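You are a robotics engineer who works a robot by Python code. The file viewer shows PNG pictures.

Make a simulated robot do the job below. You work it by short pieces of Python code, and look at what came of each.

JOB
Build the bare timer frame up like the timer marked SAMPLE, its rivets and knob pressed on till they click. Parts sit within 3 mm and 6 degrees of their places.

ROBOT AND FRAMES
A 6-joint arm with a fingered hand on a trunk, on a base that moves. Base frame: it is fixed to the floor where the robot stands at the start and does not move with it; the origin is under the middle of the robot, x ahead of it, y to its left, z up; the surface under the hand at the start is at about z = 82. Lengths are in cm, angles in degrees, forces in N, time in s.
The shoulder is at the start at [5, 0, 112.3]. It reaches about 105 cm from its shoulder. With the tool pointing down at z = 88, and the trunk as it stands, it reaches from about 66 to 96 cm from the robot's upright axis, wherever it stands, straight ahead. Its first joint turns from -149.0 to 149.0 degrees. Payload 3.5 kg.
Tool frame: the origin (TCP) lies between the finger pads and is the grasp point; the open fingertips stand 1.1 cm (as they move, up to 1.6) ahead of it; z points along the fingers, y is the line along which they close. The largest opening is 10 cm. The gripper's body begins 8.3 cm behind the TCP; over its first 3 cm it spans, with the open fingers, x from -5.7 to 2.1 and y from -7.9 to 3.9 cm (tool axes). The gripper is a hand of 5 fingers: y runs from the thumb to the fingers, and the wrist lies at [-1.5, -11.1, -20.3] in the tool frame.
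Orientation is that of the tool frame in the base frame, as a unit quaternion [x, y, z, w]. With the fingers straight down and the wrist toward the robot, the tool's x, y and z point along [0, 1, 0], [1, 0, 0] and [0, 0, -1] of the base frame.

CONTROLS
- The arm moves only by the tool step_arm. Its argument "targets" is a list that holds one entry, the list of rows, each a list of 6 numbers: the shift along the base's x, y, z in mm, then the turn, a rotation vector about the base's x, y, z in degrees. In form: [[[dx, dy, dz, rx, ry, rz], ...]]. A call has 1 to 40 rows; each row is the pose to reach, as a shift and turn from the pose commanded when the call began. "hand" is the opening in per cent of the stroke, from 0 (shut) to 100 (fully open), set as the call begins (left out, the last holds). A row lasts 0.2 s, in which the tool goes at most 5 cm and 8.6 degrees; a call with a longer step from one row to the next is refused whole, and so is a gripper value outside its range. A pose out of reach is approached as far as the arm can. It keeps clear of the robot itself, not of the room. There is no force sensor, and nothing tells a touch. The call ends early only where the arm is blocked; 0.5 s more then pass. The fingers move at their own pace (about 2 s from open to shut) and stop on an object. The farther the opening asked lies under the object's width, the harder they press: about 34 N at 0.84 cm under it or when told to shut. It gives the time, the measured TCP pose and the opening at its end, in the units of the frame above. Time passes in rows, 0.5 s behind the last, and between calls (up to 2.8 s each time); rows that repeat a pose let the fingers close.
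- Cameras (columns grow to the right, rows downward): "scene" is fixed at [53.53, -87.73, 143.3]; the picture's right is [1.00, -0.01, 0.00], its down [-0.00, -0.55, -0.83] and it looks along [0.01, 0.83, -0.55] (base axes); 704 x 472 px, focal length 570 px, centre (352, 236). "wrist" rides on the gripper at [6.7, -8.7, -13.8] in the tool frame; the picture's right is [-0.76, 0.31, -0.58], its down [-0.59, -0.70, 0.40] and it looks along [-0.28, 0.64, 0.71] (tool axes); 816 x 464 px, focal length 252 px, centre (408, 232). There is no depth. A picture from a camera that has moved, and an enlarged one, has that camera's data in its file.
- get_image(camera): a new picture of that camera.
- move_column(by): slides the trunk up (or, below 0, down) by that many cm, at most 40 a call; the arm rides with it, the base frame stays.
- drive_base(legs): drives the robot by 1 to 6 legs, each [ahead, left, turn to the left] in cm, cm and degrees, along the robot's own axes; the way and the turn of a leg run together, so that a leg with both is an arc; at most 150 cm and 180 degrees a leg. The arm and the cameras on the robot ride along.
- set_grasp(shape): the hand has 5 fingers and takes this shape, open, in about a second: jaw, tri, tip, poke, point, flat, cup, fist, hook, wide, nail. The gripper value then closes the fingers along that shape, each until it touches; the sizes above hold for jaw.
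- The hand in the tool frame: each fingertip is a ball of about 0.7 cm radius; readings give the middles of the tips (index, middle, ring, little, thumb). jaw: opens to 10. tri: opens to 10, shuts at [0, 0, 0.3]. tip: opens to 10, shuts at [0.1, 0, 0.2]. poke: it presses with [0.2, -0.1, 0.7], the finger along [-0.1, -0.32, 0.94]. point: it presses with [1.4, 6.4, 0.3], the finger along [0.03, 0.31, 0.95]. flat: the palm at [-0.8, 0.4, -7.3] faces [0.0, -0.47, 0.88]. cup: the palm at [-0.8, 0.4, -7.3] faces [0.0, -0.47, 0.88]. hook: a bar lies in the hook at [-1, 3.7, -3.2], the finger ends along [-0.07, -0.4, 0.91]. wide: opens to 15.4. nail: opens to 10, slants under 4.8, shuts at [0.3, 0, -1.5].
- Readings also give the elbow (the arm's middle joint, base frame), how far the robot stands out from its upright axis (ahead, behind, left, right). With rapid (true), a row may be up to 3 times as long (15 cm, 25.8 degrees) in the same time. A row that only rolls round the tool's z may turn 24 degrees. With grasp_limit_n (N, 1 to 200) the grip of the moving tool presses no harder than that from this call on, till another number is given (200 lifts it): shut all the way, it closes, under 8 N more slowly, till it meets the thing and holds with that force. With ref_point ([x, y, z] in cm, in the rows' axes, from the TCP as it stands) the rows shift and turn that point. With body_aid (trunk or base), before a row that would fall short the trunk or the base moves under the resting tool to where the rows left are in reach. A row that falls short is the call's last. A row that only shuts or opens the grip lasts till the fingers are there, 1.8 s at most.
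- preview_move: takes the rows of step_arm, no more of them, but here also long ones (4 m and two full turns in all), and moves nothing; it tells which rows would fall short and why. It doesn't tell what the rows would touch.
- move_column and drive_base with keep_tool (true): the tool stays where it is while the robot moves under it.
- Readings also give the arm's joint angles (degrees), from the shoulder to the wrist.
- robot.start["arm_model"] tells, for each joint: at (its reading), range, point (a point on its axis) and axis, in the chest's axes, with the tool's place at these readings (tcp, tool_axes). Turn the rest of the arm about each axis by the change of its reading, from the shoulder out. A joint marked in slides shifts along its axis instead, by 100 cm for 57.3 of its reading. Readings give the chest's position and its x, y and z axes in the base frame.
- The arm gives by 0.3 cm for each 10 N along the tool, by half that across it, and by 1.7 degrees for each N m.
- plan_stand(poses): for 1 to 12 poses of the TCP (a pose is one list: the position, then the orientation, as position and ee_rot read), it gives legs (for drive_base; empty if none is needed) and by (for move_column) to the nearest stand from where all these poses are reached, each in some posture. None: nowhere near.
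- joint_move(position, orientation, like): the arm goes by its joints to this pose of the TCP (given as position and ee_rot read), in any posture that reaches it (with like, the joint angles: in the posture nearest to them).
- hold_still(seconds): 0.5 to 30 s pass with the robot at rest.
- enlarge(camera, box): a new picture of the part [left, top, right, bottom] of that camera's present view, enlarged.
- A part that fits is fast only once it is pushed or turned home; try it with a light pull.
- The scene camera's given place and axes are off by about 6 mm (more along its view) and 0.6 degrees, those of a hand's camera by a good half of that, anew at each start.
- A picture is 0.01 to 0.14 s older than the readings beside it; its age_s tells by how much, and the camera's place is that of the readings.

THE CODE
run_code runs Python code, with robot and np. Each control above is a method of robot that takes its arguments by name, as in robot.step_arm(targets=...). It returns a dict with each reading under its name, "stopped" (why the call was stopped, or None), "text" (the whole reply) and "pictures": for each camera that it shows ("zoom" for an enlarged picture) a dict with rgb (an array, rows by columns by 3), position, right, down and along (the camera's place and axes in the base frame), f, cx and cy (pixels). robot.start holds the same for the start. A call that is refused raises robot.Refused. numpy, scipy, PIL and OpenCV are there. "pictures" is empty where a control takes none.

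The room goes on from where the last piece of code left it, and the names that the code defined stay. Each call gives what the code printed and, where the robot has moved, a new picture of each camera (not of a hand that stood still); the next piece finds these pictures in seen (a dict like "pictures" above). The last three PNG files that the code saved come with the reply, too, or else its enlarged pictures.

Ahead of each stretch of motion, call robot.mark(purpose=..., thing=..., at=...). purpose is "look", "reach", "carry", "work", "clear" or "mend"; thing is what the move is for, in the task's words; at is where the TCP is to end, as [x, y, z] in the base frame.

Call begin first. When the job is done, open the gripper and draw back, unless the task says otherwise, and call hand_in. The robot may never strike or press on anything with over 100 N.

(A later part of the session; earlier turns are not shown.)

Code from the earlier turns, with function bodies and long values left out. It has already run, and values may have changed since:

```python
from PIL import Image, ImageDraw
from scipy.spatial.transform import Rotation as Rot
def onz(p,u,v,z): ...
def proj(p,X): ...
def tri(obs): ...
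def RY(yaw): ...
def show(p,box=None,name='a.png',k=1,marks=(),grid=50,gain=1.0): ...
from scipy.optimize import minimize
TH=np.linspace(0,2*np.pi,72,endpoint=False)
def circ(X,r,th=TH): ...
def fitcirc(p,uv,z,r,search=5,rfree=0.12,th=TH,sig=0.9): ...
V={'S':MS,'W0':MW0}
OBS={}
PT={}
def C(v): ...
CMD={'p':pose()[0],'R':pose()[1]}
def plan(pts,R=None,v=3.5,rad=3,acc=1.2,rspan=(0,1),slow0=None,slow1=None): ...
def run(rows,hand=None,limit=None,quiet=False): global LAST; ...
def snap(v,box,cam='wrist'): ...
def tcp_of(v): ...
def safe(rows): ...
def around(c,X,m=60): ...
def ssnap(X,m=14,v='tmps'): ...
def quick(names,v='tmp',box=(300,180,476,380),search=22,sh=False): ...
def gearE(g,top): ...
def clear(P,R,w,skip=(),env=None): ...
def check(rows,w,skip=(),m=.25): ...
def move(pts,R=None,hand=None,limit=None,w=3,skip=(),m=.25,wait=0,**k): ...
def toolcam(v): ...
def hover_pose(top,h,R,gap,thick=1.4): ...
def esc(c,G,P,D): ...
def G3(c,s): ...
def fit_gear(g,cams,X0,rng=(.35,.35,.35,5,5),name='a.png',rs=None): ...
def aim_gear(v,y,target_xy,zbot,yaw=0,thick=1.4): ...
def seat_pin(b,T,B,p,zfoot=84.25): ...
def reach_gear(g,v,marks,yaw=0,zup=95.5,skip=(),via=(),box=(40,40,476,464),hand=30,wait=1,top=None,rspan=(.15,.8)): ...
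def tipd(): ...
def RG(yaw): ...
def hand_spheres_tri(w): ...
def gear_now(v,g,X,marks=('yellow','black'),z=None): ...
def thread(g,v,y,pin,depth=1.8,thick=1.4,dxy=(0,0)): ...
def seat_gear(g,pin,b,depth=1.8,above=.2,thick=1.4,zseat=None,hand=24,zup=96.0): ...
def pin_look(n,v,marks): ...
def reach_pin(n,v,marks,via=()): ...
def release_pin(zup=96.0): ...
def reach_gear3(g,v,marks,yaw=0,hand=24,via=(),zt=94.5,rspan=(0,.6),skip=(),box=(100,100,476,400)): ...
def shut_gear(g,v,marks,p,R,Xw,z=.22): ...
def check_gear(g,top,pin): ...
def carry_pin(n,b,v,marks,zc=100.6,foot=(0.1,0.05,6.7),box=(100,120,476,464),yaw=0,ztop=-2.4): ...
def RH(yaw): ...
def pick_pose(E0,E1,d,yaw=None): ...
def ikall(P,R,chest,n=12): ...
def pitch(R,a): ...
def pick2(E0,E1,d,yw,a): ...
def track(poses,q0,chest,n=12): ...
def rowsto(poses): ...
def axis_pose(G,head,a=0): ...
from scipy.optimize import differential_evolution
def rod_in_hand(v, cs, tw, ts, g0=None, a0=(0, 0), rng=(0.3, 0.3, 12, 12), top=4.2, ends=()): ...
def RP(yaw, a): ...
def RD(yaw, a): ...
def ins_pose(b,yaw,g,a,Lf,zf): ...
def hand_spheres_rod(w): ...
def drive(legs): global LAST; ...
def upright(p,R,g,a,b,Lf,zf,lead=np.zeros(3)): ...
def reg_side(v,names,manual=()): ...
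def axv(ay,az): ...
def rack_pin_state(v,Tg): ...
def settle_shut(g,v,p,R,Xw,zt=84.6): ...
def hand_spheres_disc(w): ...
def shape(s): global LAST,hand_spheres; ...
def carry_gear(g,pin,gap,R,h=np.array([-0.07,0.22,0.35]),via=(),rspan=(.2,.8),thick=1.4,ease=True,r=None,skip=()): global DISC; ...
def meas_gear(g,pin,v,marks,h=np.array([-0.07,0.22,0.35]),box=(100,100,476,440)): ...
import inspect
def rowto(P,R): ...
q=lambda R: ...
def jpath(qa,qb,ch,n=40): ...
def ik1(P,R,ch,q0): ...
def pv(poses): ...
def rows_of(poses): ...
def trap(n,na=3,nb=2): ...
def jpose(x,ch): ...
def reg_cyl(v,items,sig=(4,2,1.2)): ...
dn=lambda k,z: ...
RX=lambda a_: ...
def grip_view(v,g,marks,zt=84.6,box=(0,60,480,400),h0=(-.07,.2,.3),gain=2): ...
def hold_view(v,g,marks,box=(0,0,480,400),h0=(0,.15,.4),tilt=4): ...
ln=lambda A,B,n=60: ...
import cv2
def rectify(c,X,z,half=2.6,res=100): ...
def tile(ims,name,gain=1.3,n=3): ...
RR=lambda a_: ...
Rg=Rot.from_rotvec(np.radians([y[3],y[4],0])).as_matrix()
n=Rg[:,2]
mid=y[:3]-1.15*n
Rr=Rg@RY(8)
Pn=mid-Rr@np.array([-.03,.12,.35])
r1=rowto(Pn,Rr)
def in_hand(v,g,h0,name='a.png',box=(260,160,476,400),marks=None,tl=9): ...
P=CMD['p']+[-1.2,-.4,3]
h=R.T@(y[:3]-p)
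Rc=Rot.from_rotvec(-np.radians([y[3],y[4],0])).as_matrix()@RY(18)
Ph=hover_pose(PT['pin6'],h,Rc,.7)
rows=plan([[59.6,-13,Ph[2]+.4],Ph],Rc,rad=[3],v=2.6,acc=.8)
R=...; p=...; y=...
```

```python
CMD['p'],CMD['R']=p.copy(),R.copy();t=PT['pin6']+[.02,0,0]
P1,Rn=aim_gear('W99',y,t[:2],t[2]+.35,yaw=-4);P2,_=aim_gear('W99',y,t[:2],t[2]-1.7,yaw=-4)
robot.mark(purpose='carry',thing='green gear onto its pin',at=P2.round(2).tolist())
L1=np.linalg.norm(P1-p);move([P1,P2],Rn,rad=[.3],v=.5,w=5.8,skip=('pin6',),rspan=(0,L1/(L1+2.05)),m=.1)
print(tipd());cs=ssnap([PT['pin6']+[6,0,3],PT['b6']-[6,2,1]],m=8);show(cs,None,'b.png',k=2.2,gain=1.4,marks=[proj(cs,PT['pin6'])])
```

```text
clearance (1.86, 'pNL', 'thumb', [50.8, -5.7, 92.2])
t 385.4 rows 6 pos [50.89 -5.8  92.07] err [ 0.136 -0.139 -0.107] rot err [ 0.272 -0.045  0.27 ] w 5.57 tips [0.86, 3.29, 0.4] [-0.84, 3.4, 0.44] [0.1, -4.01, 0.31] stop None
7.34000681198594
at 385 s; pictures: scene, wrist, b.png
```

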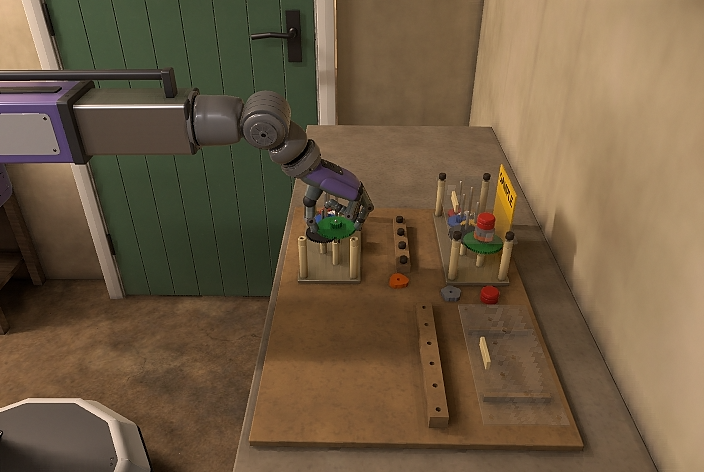

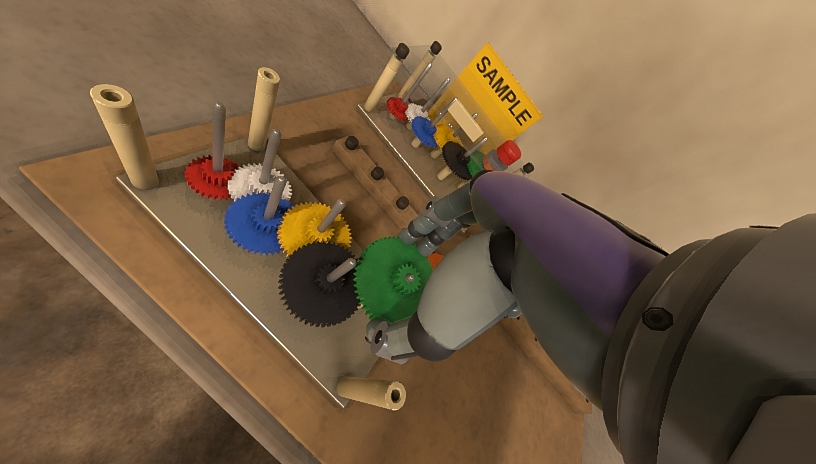

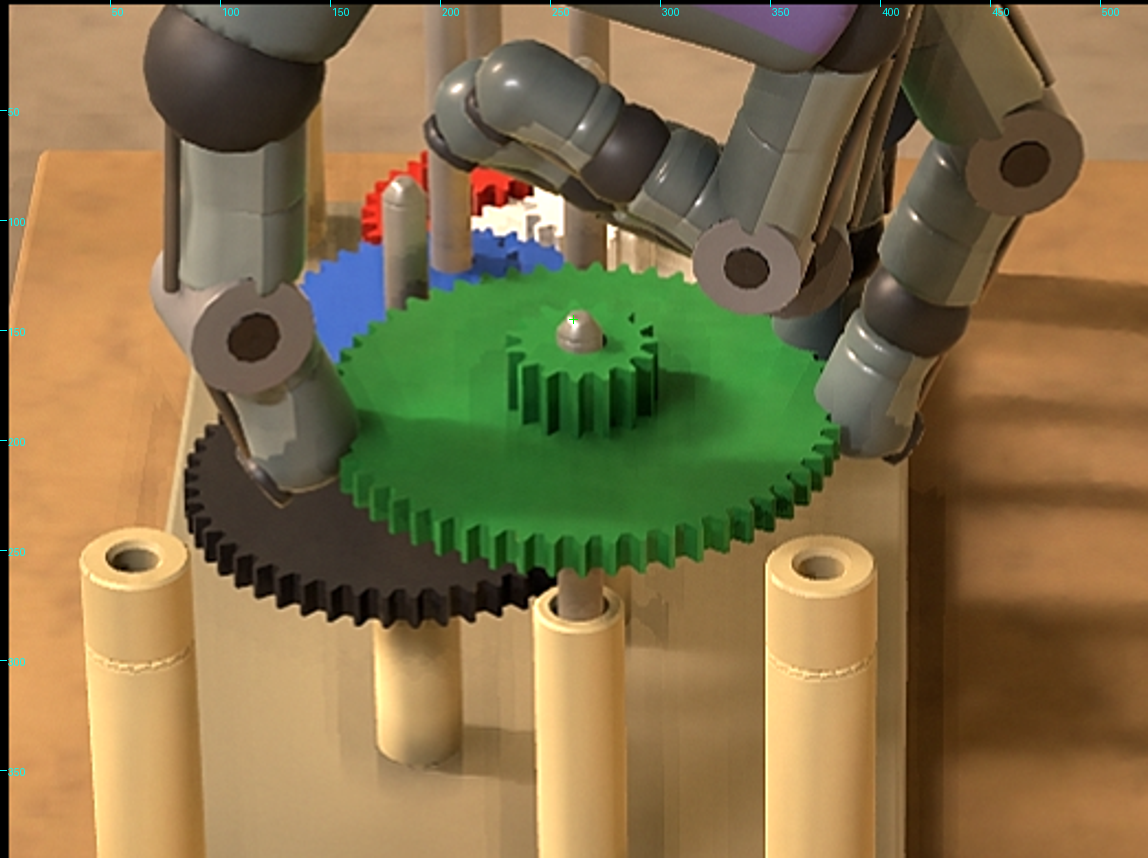

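```python
dz=(PT['pin6'][2]-1.7)-(PT['b6'][2]+.45);P=CMD['p']+[-.08,0,-dz]
robot.mark(purpose='carry',thing='green gear onto its pin',at=P.round(2).tolist())
move([P],v=1.0,w=5.8,m=.3,slow1=(1.0,.6),skip=('pin6',))
top=np.r_[PT['b6'][:2],PT['b6'][2]+1.4];PT['green']=top
for k in [k for k in OBS if k[1]=='green']: del OBS[k]
Pu=np.r_[CMD['p'][:2],96.0];robot.mark(purpose='clear',thing='green gear',at=Pu.round(2).tolist())
move([Pu],hand=72,wait=2,w=7.2,m=.05,slow0=(1.5,.9),skip=('pin6',));gearE('green',top)
check_gear('green',top,'pin6')
```

```text
clearance (0.84, 'blackw', 'thumb', [50.7, -5.7, 89.9])
t 387.1 rows 4 pos [50.84 -5.64 89.76] err [ 0.166  0.021 -0.116] rot err [ 0.272 -0.045  0.27 ] w 5.6 tips [0.86, 3.44, 0.44] [-0.73, 3.53, 0.4] [0.1, -4.01, 0.31] stop None
clearance (0.88, 'pNL', 'thumb', [50.7, -5.7, 89.9])
t 390.1 rows 7 pos [50.63 -5.62 95.93] err [-0.044  0.041 -0.07 ] rot err [ 0.272 -0.045  0.27 ] w 7.01 tips [0.8, 4.26, 0.33] [-0.81, 4.31, 0.2] [0.02, -4.44, 0.3] stop None
at 390 s; pictures: scene, wrist, b.png
```

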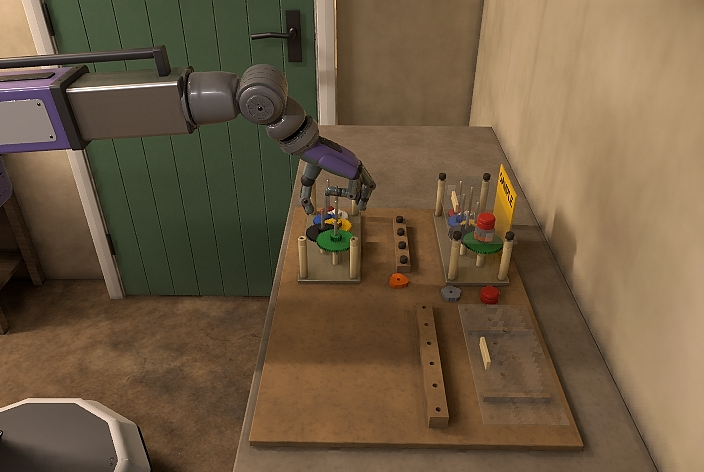

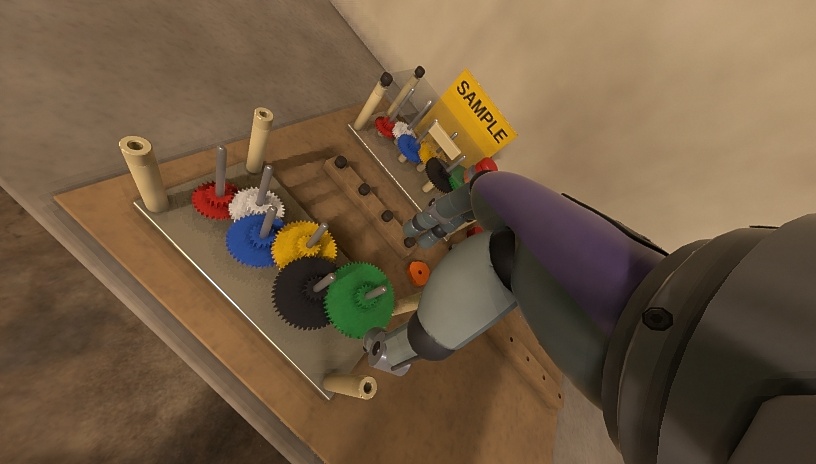

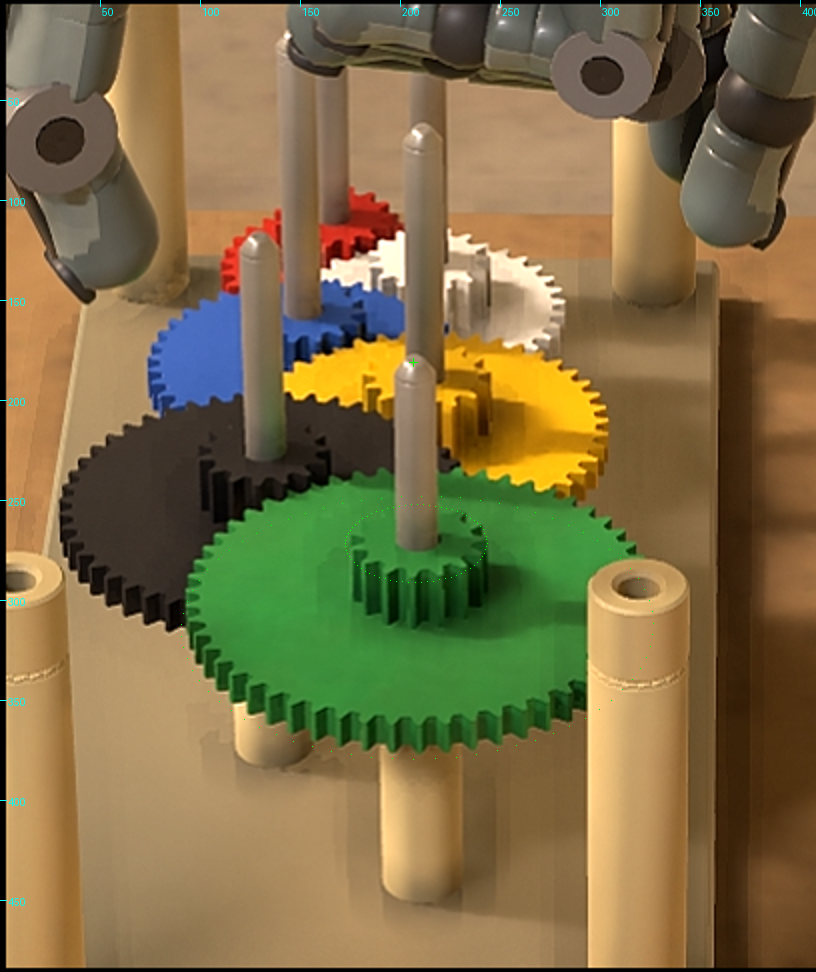

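```python
OFF=np.array([25.45,-.63,0]);s6=PT['b6']+OFF
c=C('W95');u=proj(c,np.r_[s6[:2],91.5]);show(c,[u[0]-330,u[1]-330,u[0]+450,u[1]+400],'a.png',k=1.6,gain=1.4,grid=100)
cs=ssnap([np.r_[s6[:2],95]+[6,0,0],np.r_[s6[:2],88]-[7,4,0]],m=6,v='S100');show(cs,None,'b.png',k=2.4,gain=1.4,grid=100)
c=C('W72');u=proj(c,np.r_[s6[:2],91.5]);show(c,[u[0]-160,u[1]-160,u[0]+160,u[1]+160],'c.png',k=3,gain=1.0,grid=100)
```

```text
at 390 s; pictures: a.png, b.png, c.png
```

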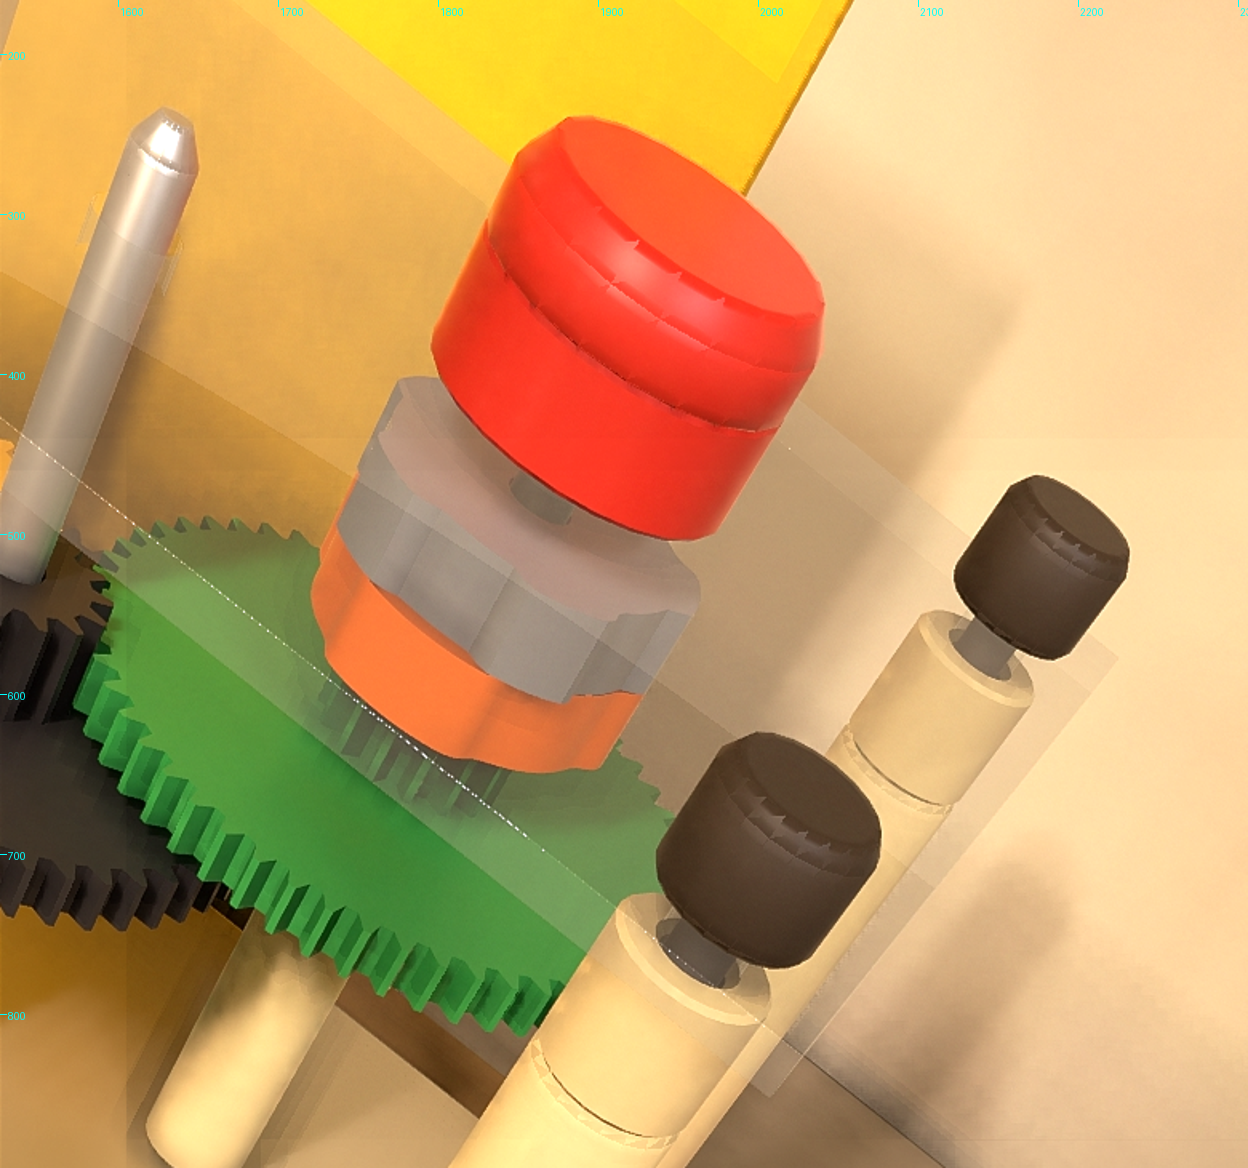

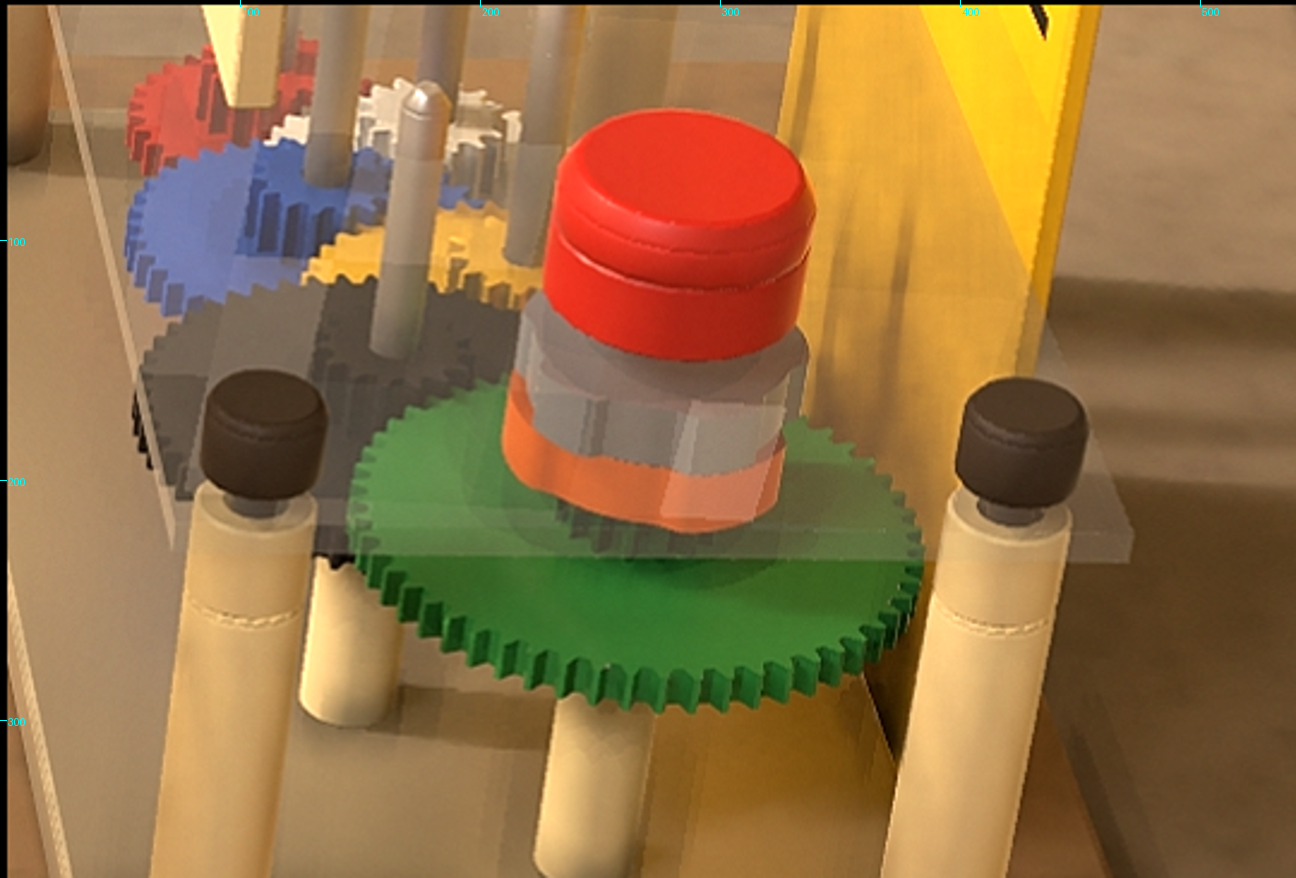

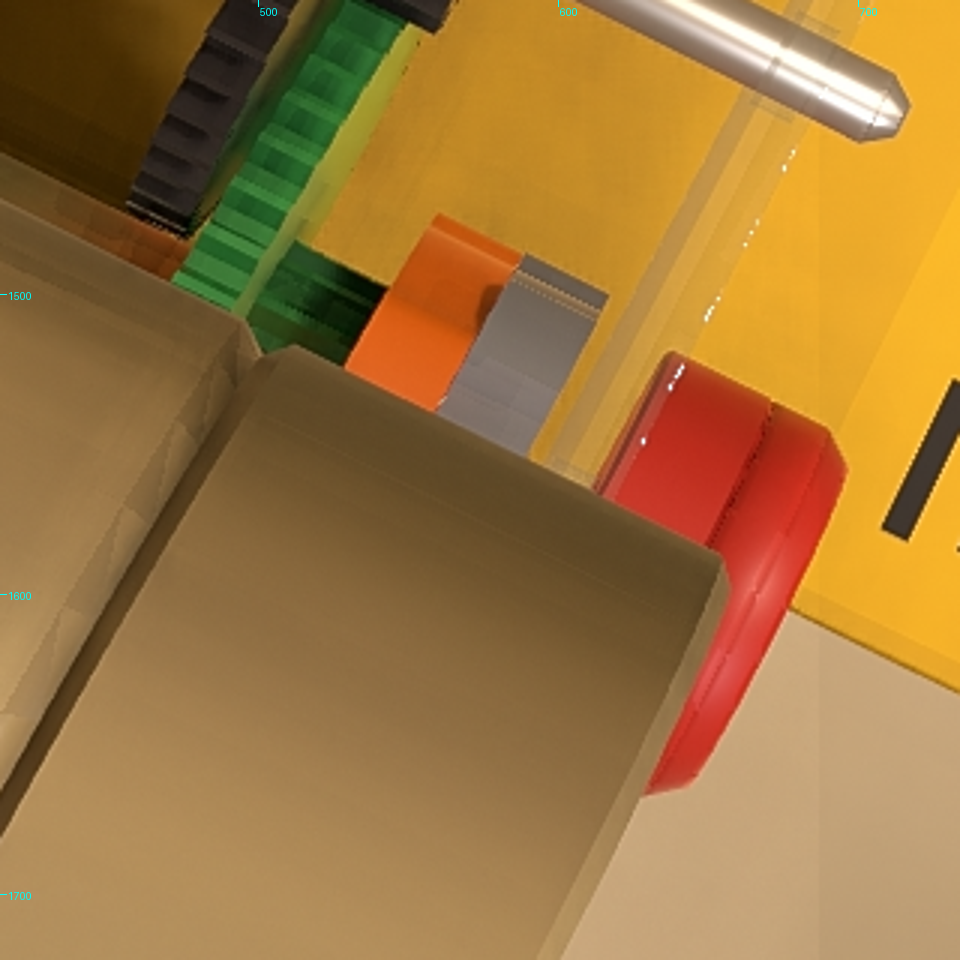

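```python
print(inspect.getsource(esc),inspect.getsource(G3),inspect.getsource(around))
NL={'orange':3,'grey':5}
def cam_outline(g,ph,n=180,sharp=4.0):
    th=np.linspace(0,2*np.pi,n,endpoint=False);r=1.6+.1*np.tanh(sharp*np.cos(NL[g]*(th-np.radians(ph))))/np.tanh(sharp)
    P=np.c_[r*np.cos(th),r*np.sin(th),0*th];D=np.roll(P,-1,0)-np.roll(P,1,0);return P,D/np.linalg.norm(D,axis=1)[:,None]
ims=[]
for g,ph0,sh_ in(('orange',100,6),('grey',90,5)):
    cams=[around(C(v),circ(PT[g],2.2),30) for v in('W78','S92b')];Gs=[G3(c,1.2) for c in cams]
    def sc(x):
        P,D=cam_outline(g,x[0],sharp=x[1]);return -sum(esc(c,G,P*x[2]+PT[g],D).mean() for c,G in zip(cams,Gs))
    x=differential_evolution(sc,[(ph0-15,ph0+15),(1.5,9),(.95,1.05)],seed=1,tol=1e-4).x;print(g,x)
    P,D=cam_outline(g,x[0],sharp=x[1]);im=rectify(C('W75' if g=='grey' else 'S92b'),PT[g],84.0,2.4,120)
    for q_ in P*x[2]: cv2.circle(im,(int(round((q_[0]+2.4)*120)),int(round((2.4-q_[1])*120))),1,(0,255,0),-1)
    ims.append(im)
tile(ims,'a.png',n=2)
```

```text
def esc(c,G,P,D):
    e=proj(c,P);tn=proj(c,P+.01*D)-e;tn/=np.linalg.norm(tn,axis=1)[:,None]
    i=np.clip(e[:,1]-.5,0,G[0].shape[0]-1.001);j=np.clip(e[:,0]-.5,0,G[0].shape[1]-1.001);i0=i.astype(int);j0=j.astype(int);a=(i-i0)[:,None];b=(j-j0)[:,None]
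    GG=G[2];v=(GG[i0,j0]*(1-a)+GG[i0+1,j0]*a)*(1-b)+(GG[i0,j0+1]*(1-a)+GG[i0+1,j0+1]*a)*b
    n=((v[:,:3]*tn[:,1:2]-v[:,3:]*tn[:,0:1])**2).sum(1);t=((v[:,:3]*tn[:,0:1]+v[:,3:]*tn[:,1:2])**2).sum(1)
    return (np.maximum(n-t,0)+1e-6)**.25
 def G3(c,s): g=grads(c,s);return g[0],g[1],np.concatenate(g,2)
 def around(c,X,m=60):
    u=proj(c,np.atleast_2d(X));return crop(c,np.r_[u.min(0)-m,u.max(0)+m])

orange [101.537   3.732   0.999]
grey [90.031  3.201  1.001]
at 390 s; pictures: a.png
```

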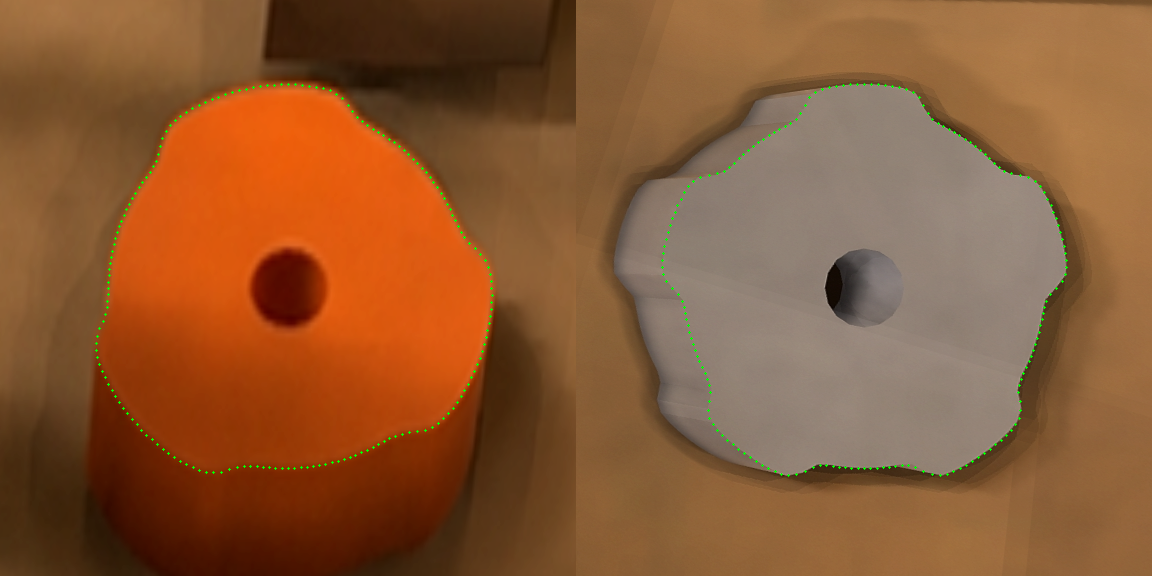

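```python
def cam_outline(g,ph,n=180,sharp=3.5):
    th=np.linspace(0,2*np.pi,n,endpoint=False);r=1.6+.1*np.tanh(sharp*np.cos(NL[g]*(th-np.radians(ph))))/np.tanh(sharp)
    P=np.c_[r*np.cos(th),r*np.sin(th),0*th];D=np.roll(P,-1,0)-np.roll(P,1,0);return P,D/np.linalg.norm(D,axis=1)[:,None]
ims=[]
for v in('W95','S100'):
    c=around(C(v),circ(np.r_[s6[:2],90.8],2.8),70 if v[0]=='W' else 35);G=G3(c,1.5 if v[0]=='W' else 1.0);d=(c['position']-s6)[:2];d/=np.linalg.norm(d)
    def parts(x):
        X=np.r_[s6[:2],90.02]+x[:3];out=[]
        for g,ph,z in(('orange',x[3],0),('grey',x[4],.8),('grey',x[4],1.6)):
            P,D=cam_outline(g,ph);k=(P[:,:2]@d)>(.1 if z<1.5 else -.5);out.append((P[k]+X+[0,0,z],D[k]))
        return out
    f=lambda x:-sum(esc(c,G,P,D).mean() for P,D in parts(x))
    res=[differential_evolution(f,[(-.5,.5),(-.5,.5),(-.4,.4),(0,120),(0,72)],seed=s,tol=1e-3,popsize=25) for s in(1,2,3)]
    for r in res: print(v,r.x.round(2),round(r.fun,3))
    x=min(res,key=lambda r:r.fun).x
    ims.append(show(c,None,None,k=700/c['rgb'].shape[0],gain=1.3,grid=0,marks=[proj(c,P) for P,D in parts(x)]))
I=Image.new('RGB',(sum(i.width for i in ims),700));I.paste(ims[0],(0,0));I.paste(ims[1],(ims[0].width,0));I.save('a.png')
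```

```text
W95 [ 0.03  0.03  0.12 58.57 70.64] -9.735
W95 [ 0.02  0.03  0.12 58.62 70.65] -9.734
W95 [ 0.03  0.03  0.12 58.47 70.32] -9.734
S100 [ 0.   -0.23  0.2  59.56 69.75] -11.01
S100 [-0.01 -0.26  0.22 59.84 69.8 ] -11.011
S100 [ 0.01 -0.21  0.19 60.03 69.79] -11.011
at 390 s; pictures: a.png
```

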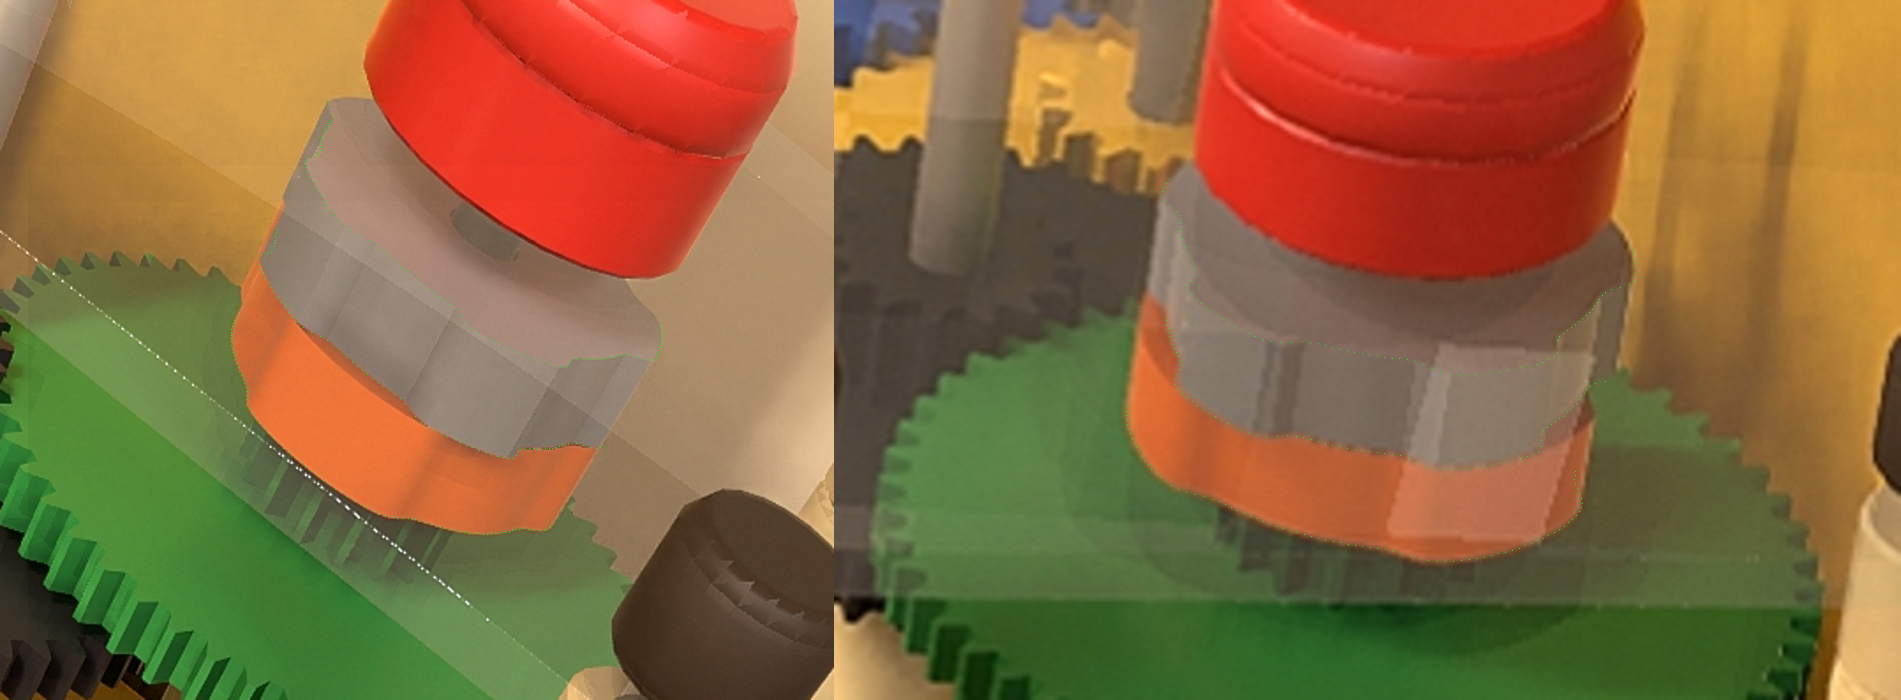

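```python
def fit_cam(g,cams,X0,ph0,rng=(.4,.4,0,0,0),dph=None,name='a.png',side=False):
    cams=[around(c,circ(np.array(X0),2.4),40) for c in cams];X0=np.array(X0,float);dph=dph or 180/NL[g]
    def parts(x):
        Rm=Rot.from_rotvec(np.radians([x[3],x[4],0])).as_matrix();P,D=cam_outline(g,x[5],120)
        return [(P@Rm.T+X0+x[:3],D@Rm.T),((P-[0,0,.8])@Rm.T+X0+x[:3],D@Rm.T),(circ([0,0,0],.32)@Rm.T+X0+x[:3],np.c_[-np.sin(TH),np.cos(TH),0*TH]@Rm.T)]
    def sc(x,Gs):
        s=0
        for c,G in zip(cams,Gs):
            for k,(P,D) in enumerate(parts(x)):
                v=esc(c,G,P,D)
                if k==1: v=v*(((P-X0-x[:3])[:,:2]@(c['position']-X0)[:2])>0)
                s+=v.mean()*(.6 if k==2 else 1)
        return -s
    bd=[(-r_-1e-6,r_+1e-6) for r_ in rng]+[(ph0-dph,ph0+dph)];Gs=[G3(c,2 if c['cam']=='wrist' else 1.2) for c in cams]
    x=differential_evolution(sc,bd,args=(Gs,),seed=2,tol=1e-3,popsize=18,maxiter=160,polish=False,recombination=.9).x
    Gs=[G3(c,1.1 if c['cam']=='wrist' else .8) for c in cams];st=np.array([.02,.02,.02,.5,.5,1])*np.r_[[r_>0 for r_ in rng],1]+1e-9
    x=minimize(sc,x,args=(Gs,),method='Nelder-Mead',options=dict(initial_simplex=np.vstack([x,x+np.diag(st)]),maxfev=600,xatol=2e-3,fatol=1e-3)).x
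    ims=[show(c,None,None,k=560/c['rgb'].shape[0],gain=1.3,grid=0,marks=[proj(c,P) for P,D in parts(x)]) for c in cams]
    I=Image.new('RGB',(sum(i.width for i in ims),max(i.height for i in ims)));x_=0
    for i in ims: I.paste(i,(x_,0));x_+=i.width
    I.save(name);y=np.r_[X0+x[:3],x[3:]];print(g,'top',y[:3],'tilt',y[3:5],'phase',round(y[5],1));return y
cs=ssnap([PT['orange']+[-4,3,1],PT['grey']+[10,-4,-1]],m=6,v='S101')
yo=fit_cam('orange',[cs],PT['orange'],101.5);yg=fit_cam('grey',[cs],PT['grey'],90,name='b.png')
print([(v,V[v]['tips'][0],V[v]['tips'][4]) for v in V if v[0]=='W' and 'tips' in V[v] and V[v]['tips'][4][1]<-1.7 and V[v]['tips'][1][2]<-1.5])
```

```text
orange top [ 61.494 -10.655  84.005] tilt [-0.  0.] phase 101.1
grey top [ 70.014 -14.111  84.004] tilt [-0. -0.] phase 90.2
[('W1', [0.0, 2.02, 0.36], [0.0, -2.07, 0.31]), ('W2', [0.0, 2.02, 0.36], [0.0, -2.07, 0.31]), ('W4', [0.14, 5.55, -0.03], [0.02, -5.66, 0.34]), ('W5', [0.14, 5.55, -0.03], [0.0, -5.84, 0.28]), ('W11', [0.16, 1.65, 0.45], [-0.01, -1.79, 0.24]), ('W18', [0.3, 1.76, -1.46], [0.19, -1.97, -1.49]), ('W22', [0.28, 2.17, -1.32], [0.22, -2.28, -1.49]), ('W23', [0.36, 1.45, -1.41], [0.3, -1.72, -1.5]), ('W27', [0.21, 2.23, -1.41], [0.19, -2.29, -1.47]), ('W29', [0.19, 2.12, -1.33], [0.16, -2.16, -1.52]), ('W30', [0.21, 1.73, -1.4], [0.24, -1.81, -1.57]), ('W31', [0.27, 1.87, -1.38], [0.3, -2.03, -1.63])]
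at 390 s; pictures: a.png, b.png
```

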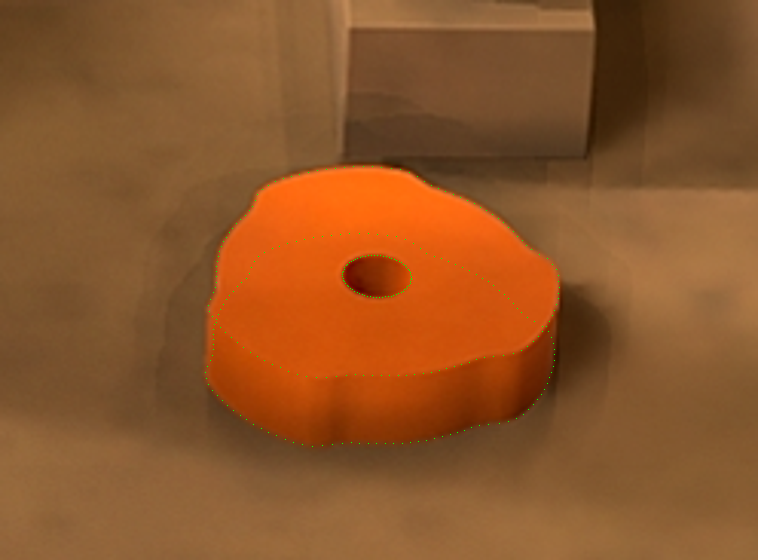

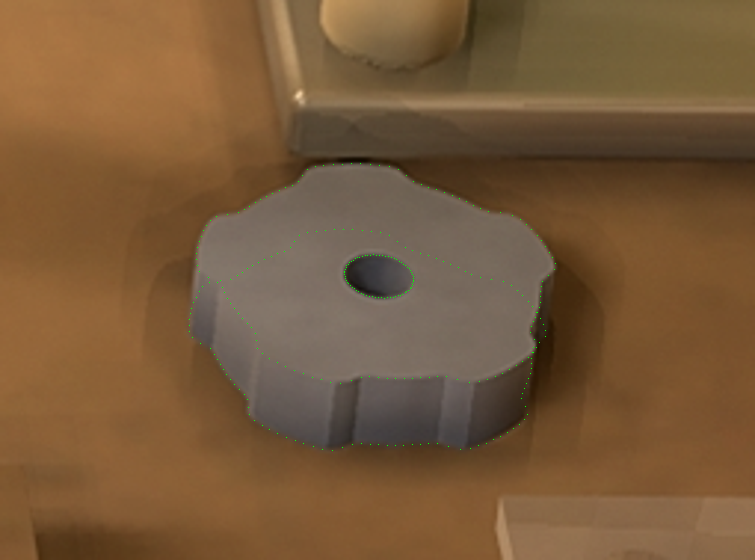

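```python
cp=ssnap([[68,-16,85],[84,-16,85],[68,-43,83],[84,-43,83],[72,-26,88]],m=6,v='SP');show(cp,None,'a.png',k=1.25,gain=1.3,grid=100)
c=C('W75');show(c,[900,0,2750,1000],'b.png',k=.9,gain=1.5,grid=100)
```

```text
at 390 s; pictures: a.png, b.png
```

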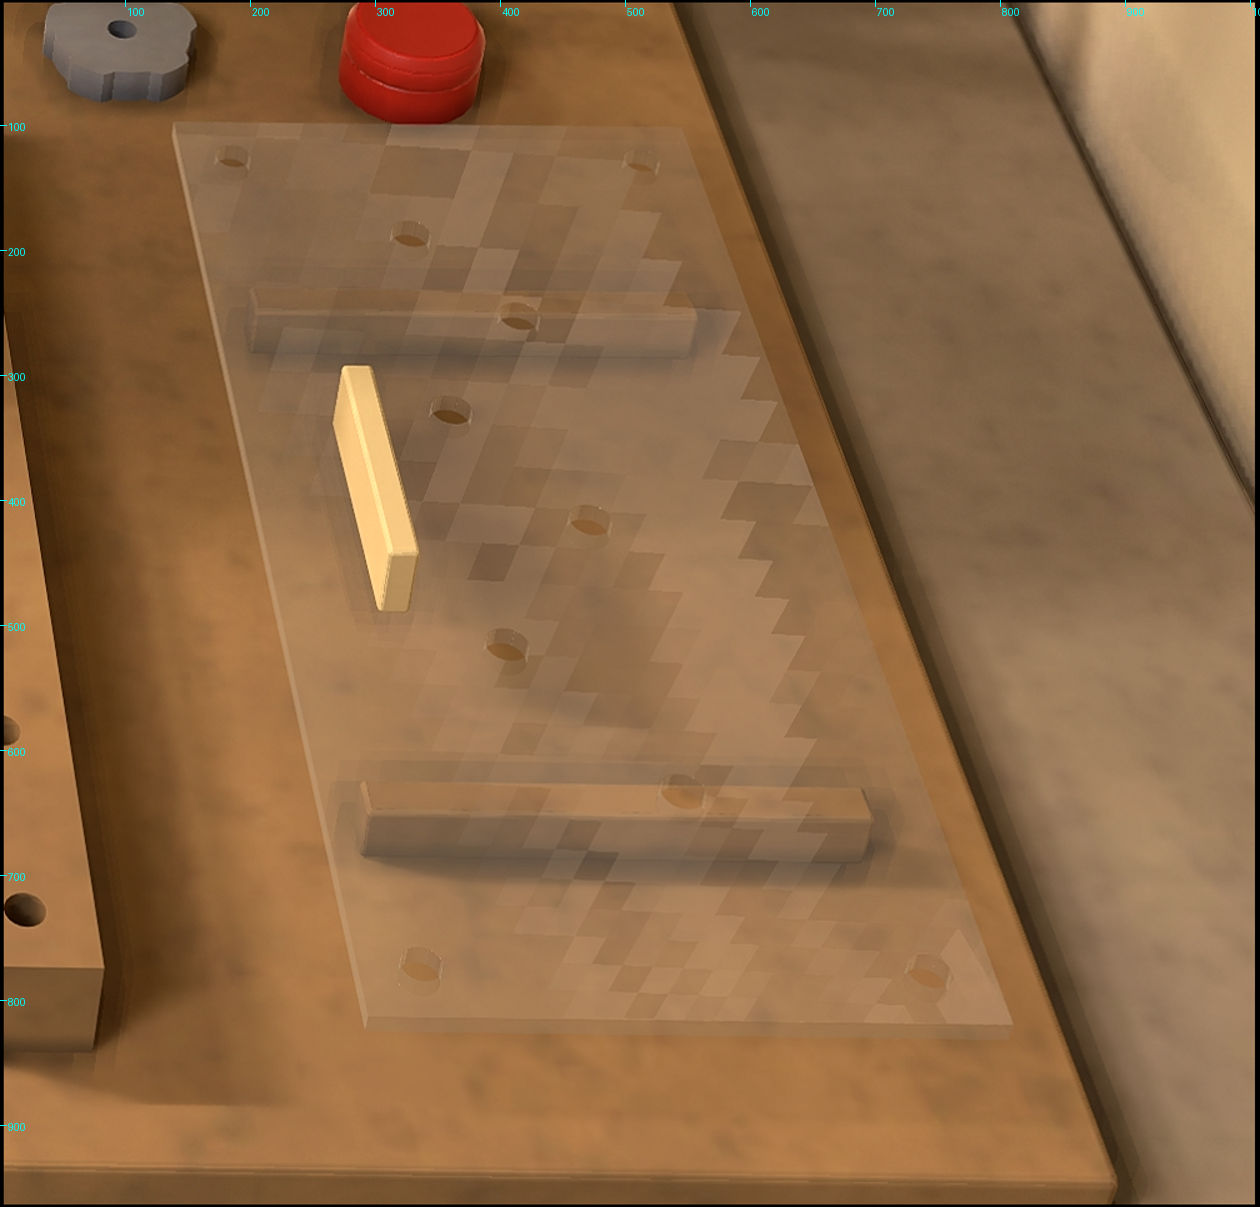

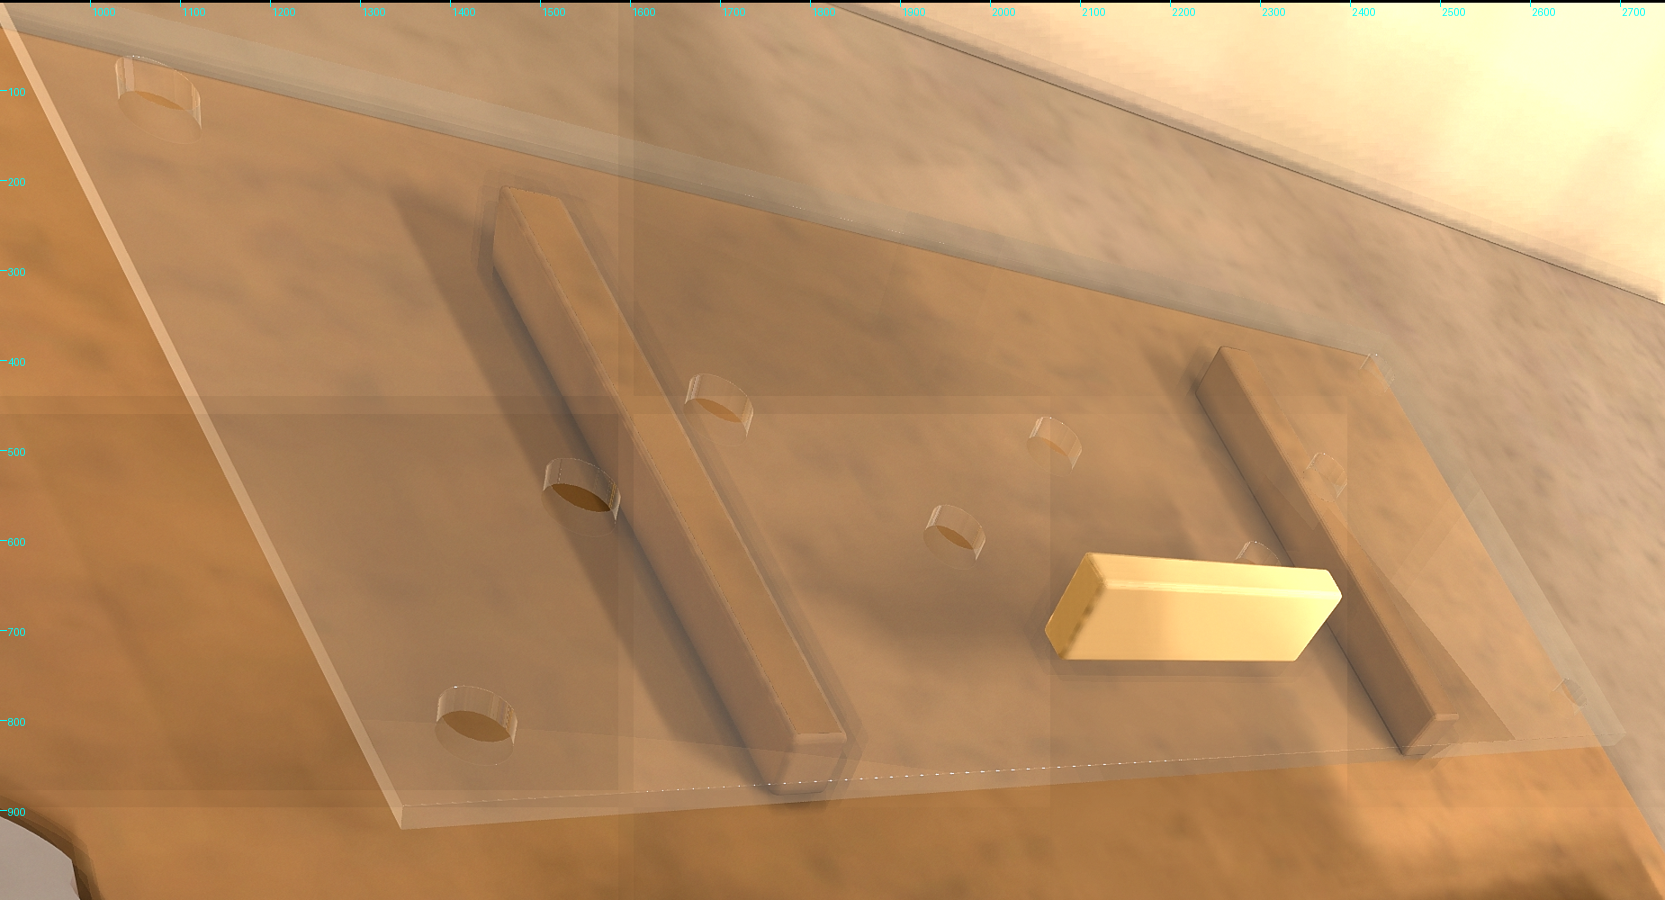

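```python
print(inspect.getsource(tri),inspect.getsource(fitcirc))
cw=C('W75');S_=lambda a_,b:(cp,a_/1.25,b/1.25);W_=lambda a_,b:(cw,a_/.9+900,b/.9)
for n,o in dict(FL=[S_(173,122),W_(401,805)],NL=[S_(366,1015),W_(1627,730)],hTFL=[S_(343,366),W_(1107,582)],hTFR=[S_(372,367),W_(1087,552)],hTNL=[S_(389,553),W_(1342,596)],hTNR=[S_(417,552),W_(1328,570)],hBNL=[S_(378,611),W_(1296,660)],hBFL=[S_(333,427),W_(1063,659)],
  cFL=[S_(232,154),W_(477,713)],cFR=[S_(642,158),W_(158,86)],h1=[S_(410,231),W_(582,485)],h2=[S_(519,313),W_(719,398)],h3=[S_(451,407),W_(955,526)],h4=[S_(590,517),W_(1055,436)]).items(): print(n,*tri(o))
for n,uv in dict(FR=(682,128),NR=(1013,1024),cNL=(421,962),cNR=(928,968),h5=(507,642),h6=(683,789)).items(): print(n,onz(cp,uv[0]/1.25,uv[1]/1.25,84.85))
c=C('W95');show(c,[0,380,1400,1550],'a.png',k=1,gain=1.6,grid=100)
cr=ssnap([[60,8,87],[66,8,87],[60,-10,83],[66,-10,83]],m=6,v='SR');show(cr,None,'b.png',k=2.5,gain=1.5,grid=50)
```

```text
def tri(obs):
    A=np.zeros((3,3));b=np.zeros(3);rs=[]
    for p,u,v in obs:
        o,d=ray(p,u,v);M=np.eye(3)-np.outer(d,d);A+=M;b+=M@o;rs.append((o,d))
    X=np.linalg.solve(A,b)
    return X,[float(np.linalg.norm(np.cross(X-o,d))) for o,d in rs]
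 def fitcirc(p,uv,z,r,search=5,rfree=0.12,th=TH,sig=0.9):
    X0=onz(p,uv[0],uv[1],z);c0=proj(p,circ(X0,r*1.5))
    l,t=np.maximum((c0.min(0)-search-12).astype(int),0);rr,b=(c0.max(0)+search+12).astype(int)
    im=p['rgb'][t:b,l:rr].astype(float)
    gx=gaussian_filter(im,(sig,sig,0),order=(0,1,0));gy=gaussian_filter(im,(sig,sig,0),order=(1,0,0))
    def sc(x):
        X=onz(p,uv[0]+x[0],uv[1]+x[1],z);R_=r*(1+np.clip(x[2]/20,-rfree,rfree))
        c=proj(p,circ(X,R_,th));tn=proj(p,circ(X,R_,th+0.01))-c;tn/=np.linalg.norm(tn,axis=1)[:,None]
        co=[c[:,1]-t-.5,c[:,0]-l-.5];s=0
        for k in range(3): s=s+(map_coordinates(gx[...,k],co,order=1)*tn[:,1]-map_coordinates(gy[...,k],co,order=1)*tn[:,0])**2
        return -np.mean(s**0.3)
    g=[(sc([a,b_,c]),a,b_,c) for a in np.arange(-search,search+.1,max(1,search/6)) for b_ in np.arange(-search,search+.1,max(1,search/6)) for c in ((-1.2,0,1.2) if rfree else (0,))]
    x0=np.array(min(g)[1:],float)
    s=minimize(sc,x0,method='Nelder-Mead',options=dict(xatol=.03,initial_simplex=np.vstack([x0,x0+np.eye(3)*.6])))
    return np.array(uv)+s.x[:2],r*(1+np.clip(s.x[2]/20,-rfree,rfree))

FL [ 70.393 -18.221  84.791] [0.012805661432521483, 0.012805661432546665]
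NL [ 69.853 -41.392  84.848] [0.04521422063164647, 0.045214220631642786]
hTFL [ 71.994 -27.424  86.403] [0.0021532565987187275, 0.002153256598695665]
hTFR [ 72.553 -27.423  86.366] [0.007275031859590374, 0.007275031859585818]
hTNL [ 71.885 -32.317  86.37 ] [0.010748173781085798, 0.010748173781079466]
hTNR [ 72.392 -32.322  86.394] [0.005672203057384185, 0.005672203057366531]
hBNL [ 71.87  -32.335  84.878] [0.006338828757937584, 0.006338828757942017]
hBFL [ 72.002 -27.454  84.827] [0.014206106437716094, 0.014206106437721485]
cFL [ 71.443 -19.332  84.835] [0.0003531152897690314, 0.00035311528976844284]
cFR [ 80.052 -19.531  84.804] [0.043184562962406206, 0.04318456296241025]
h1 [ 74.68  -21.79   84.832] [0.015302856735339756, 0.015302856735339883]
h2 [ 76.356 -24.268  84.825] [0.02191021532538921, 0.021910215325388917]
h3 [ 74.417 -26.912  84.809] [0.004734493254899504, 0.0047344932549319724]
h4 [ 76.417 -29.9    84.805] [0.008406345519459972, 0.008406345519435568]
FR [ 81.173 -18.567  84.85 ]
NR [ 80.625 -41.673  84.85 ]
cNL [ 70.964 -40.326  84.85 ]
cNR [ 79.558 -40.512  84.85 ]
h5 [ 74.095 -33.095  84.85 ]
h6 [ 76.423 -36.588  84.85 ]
at 390 s; pictures: a.png, b.png
```

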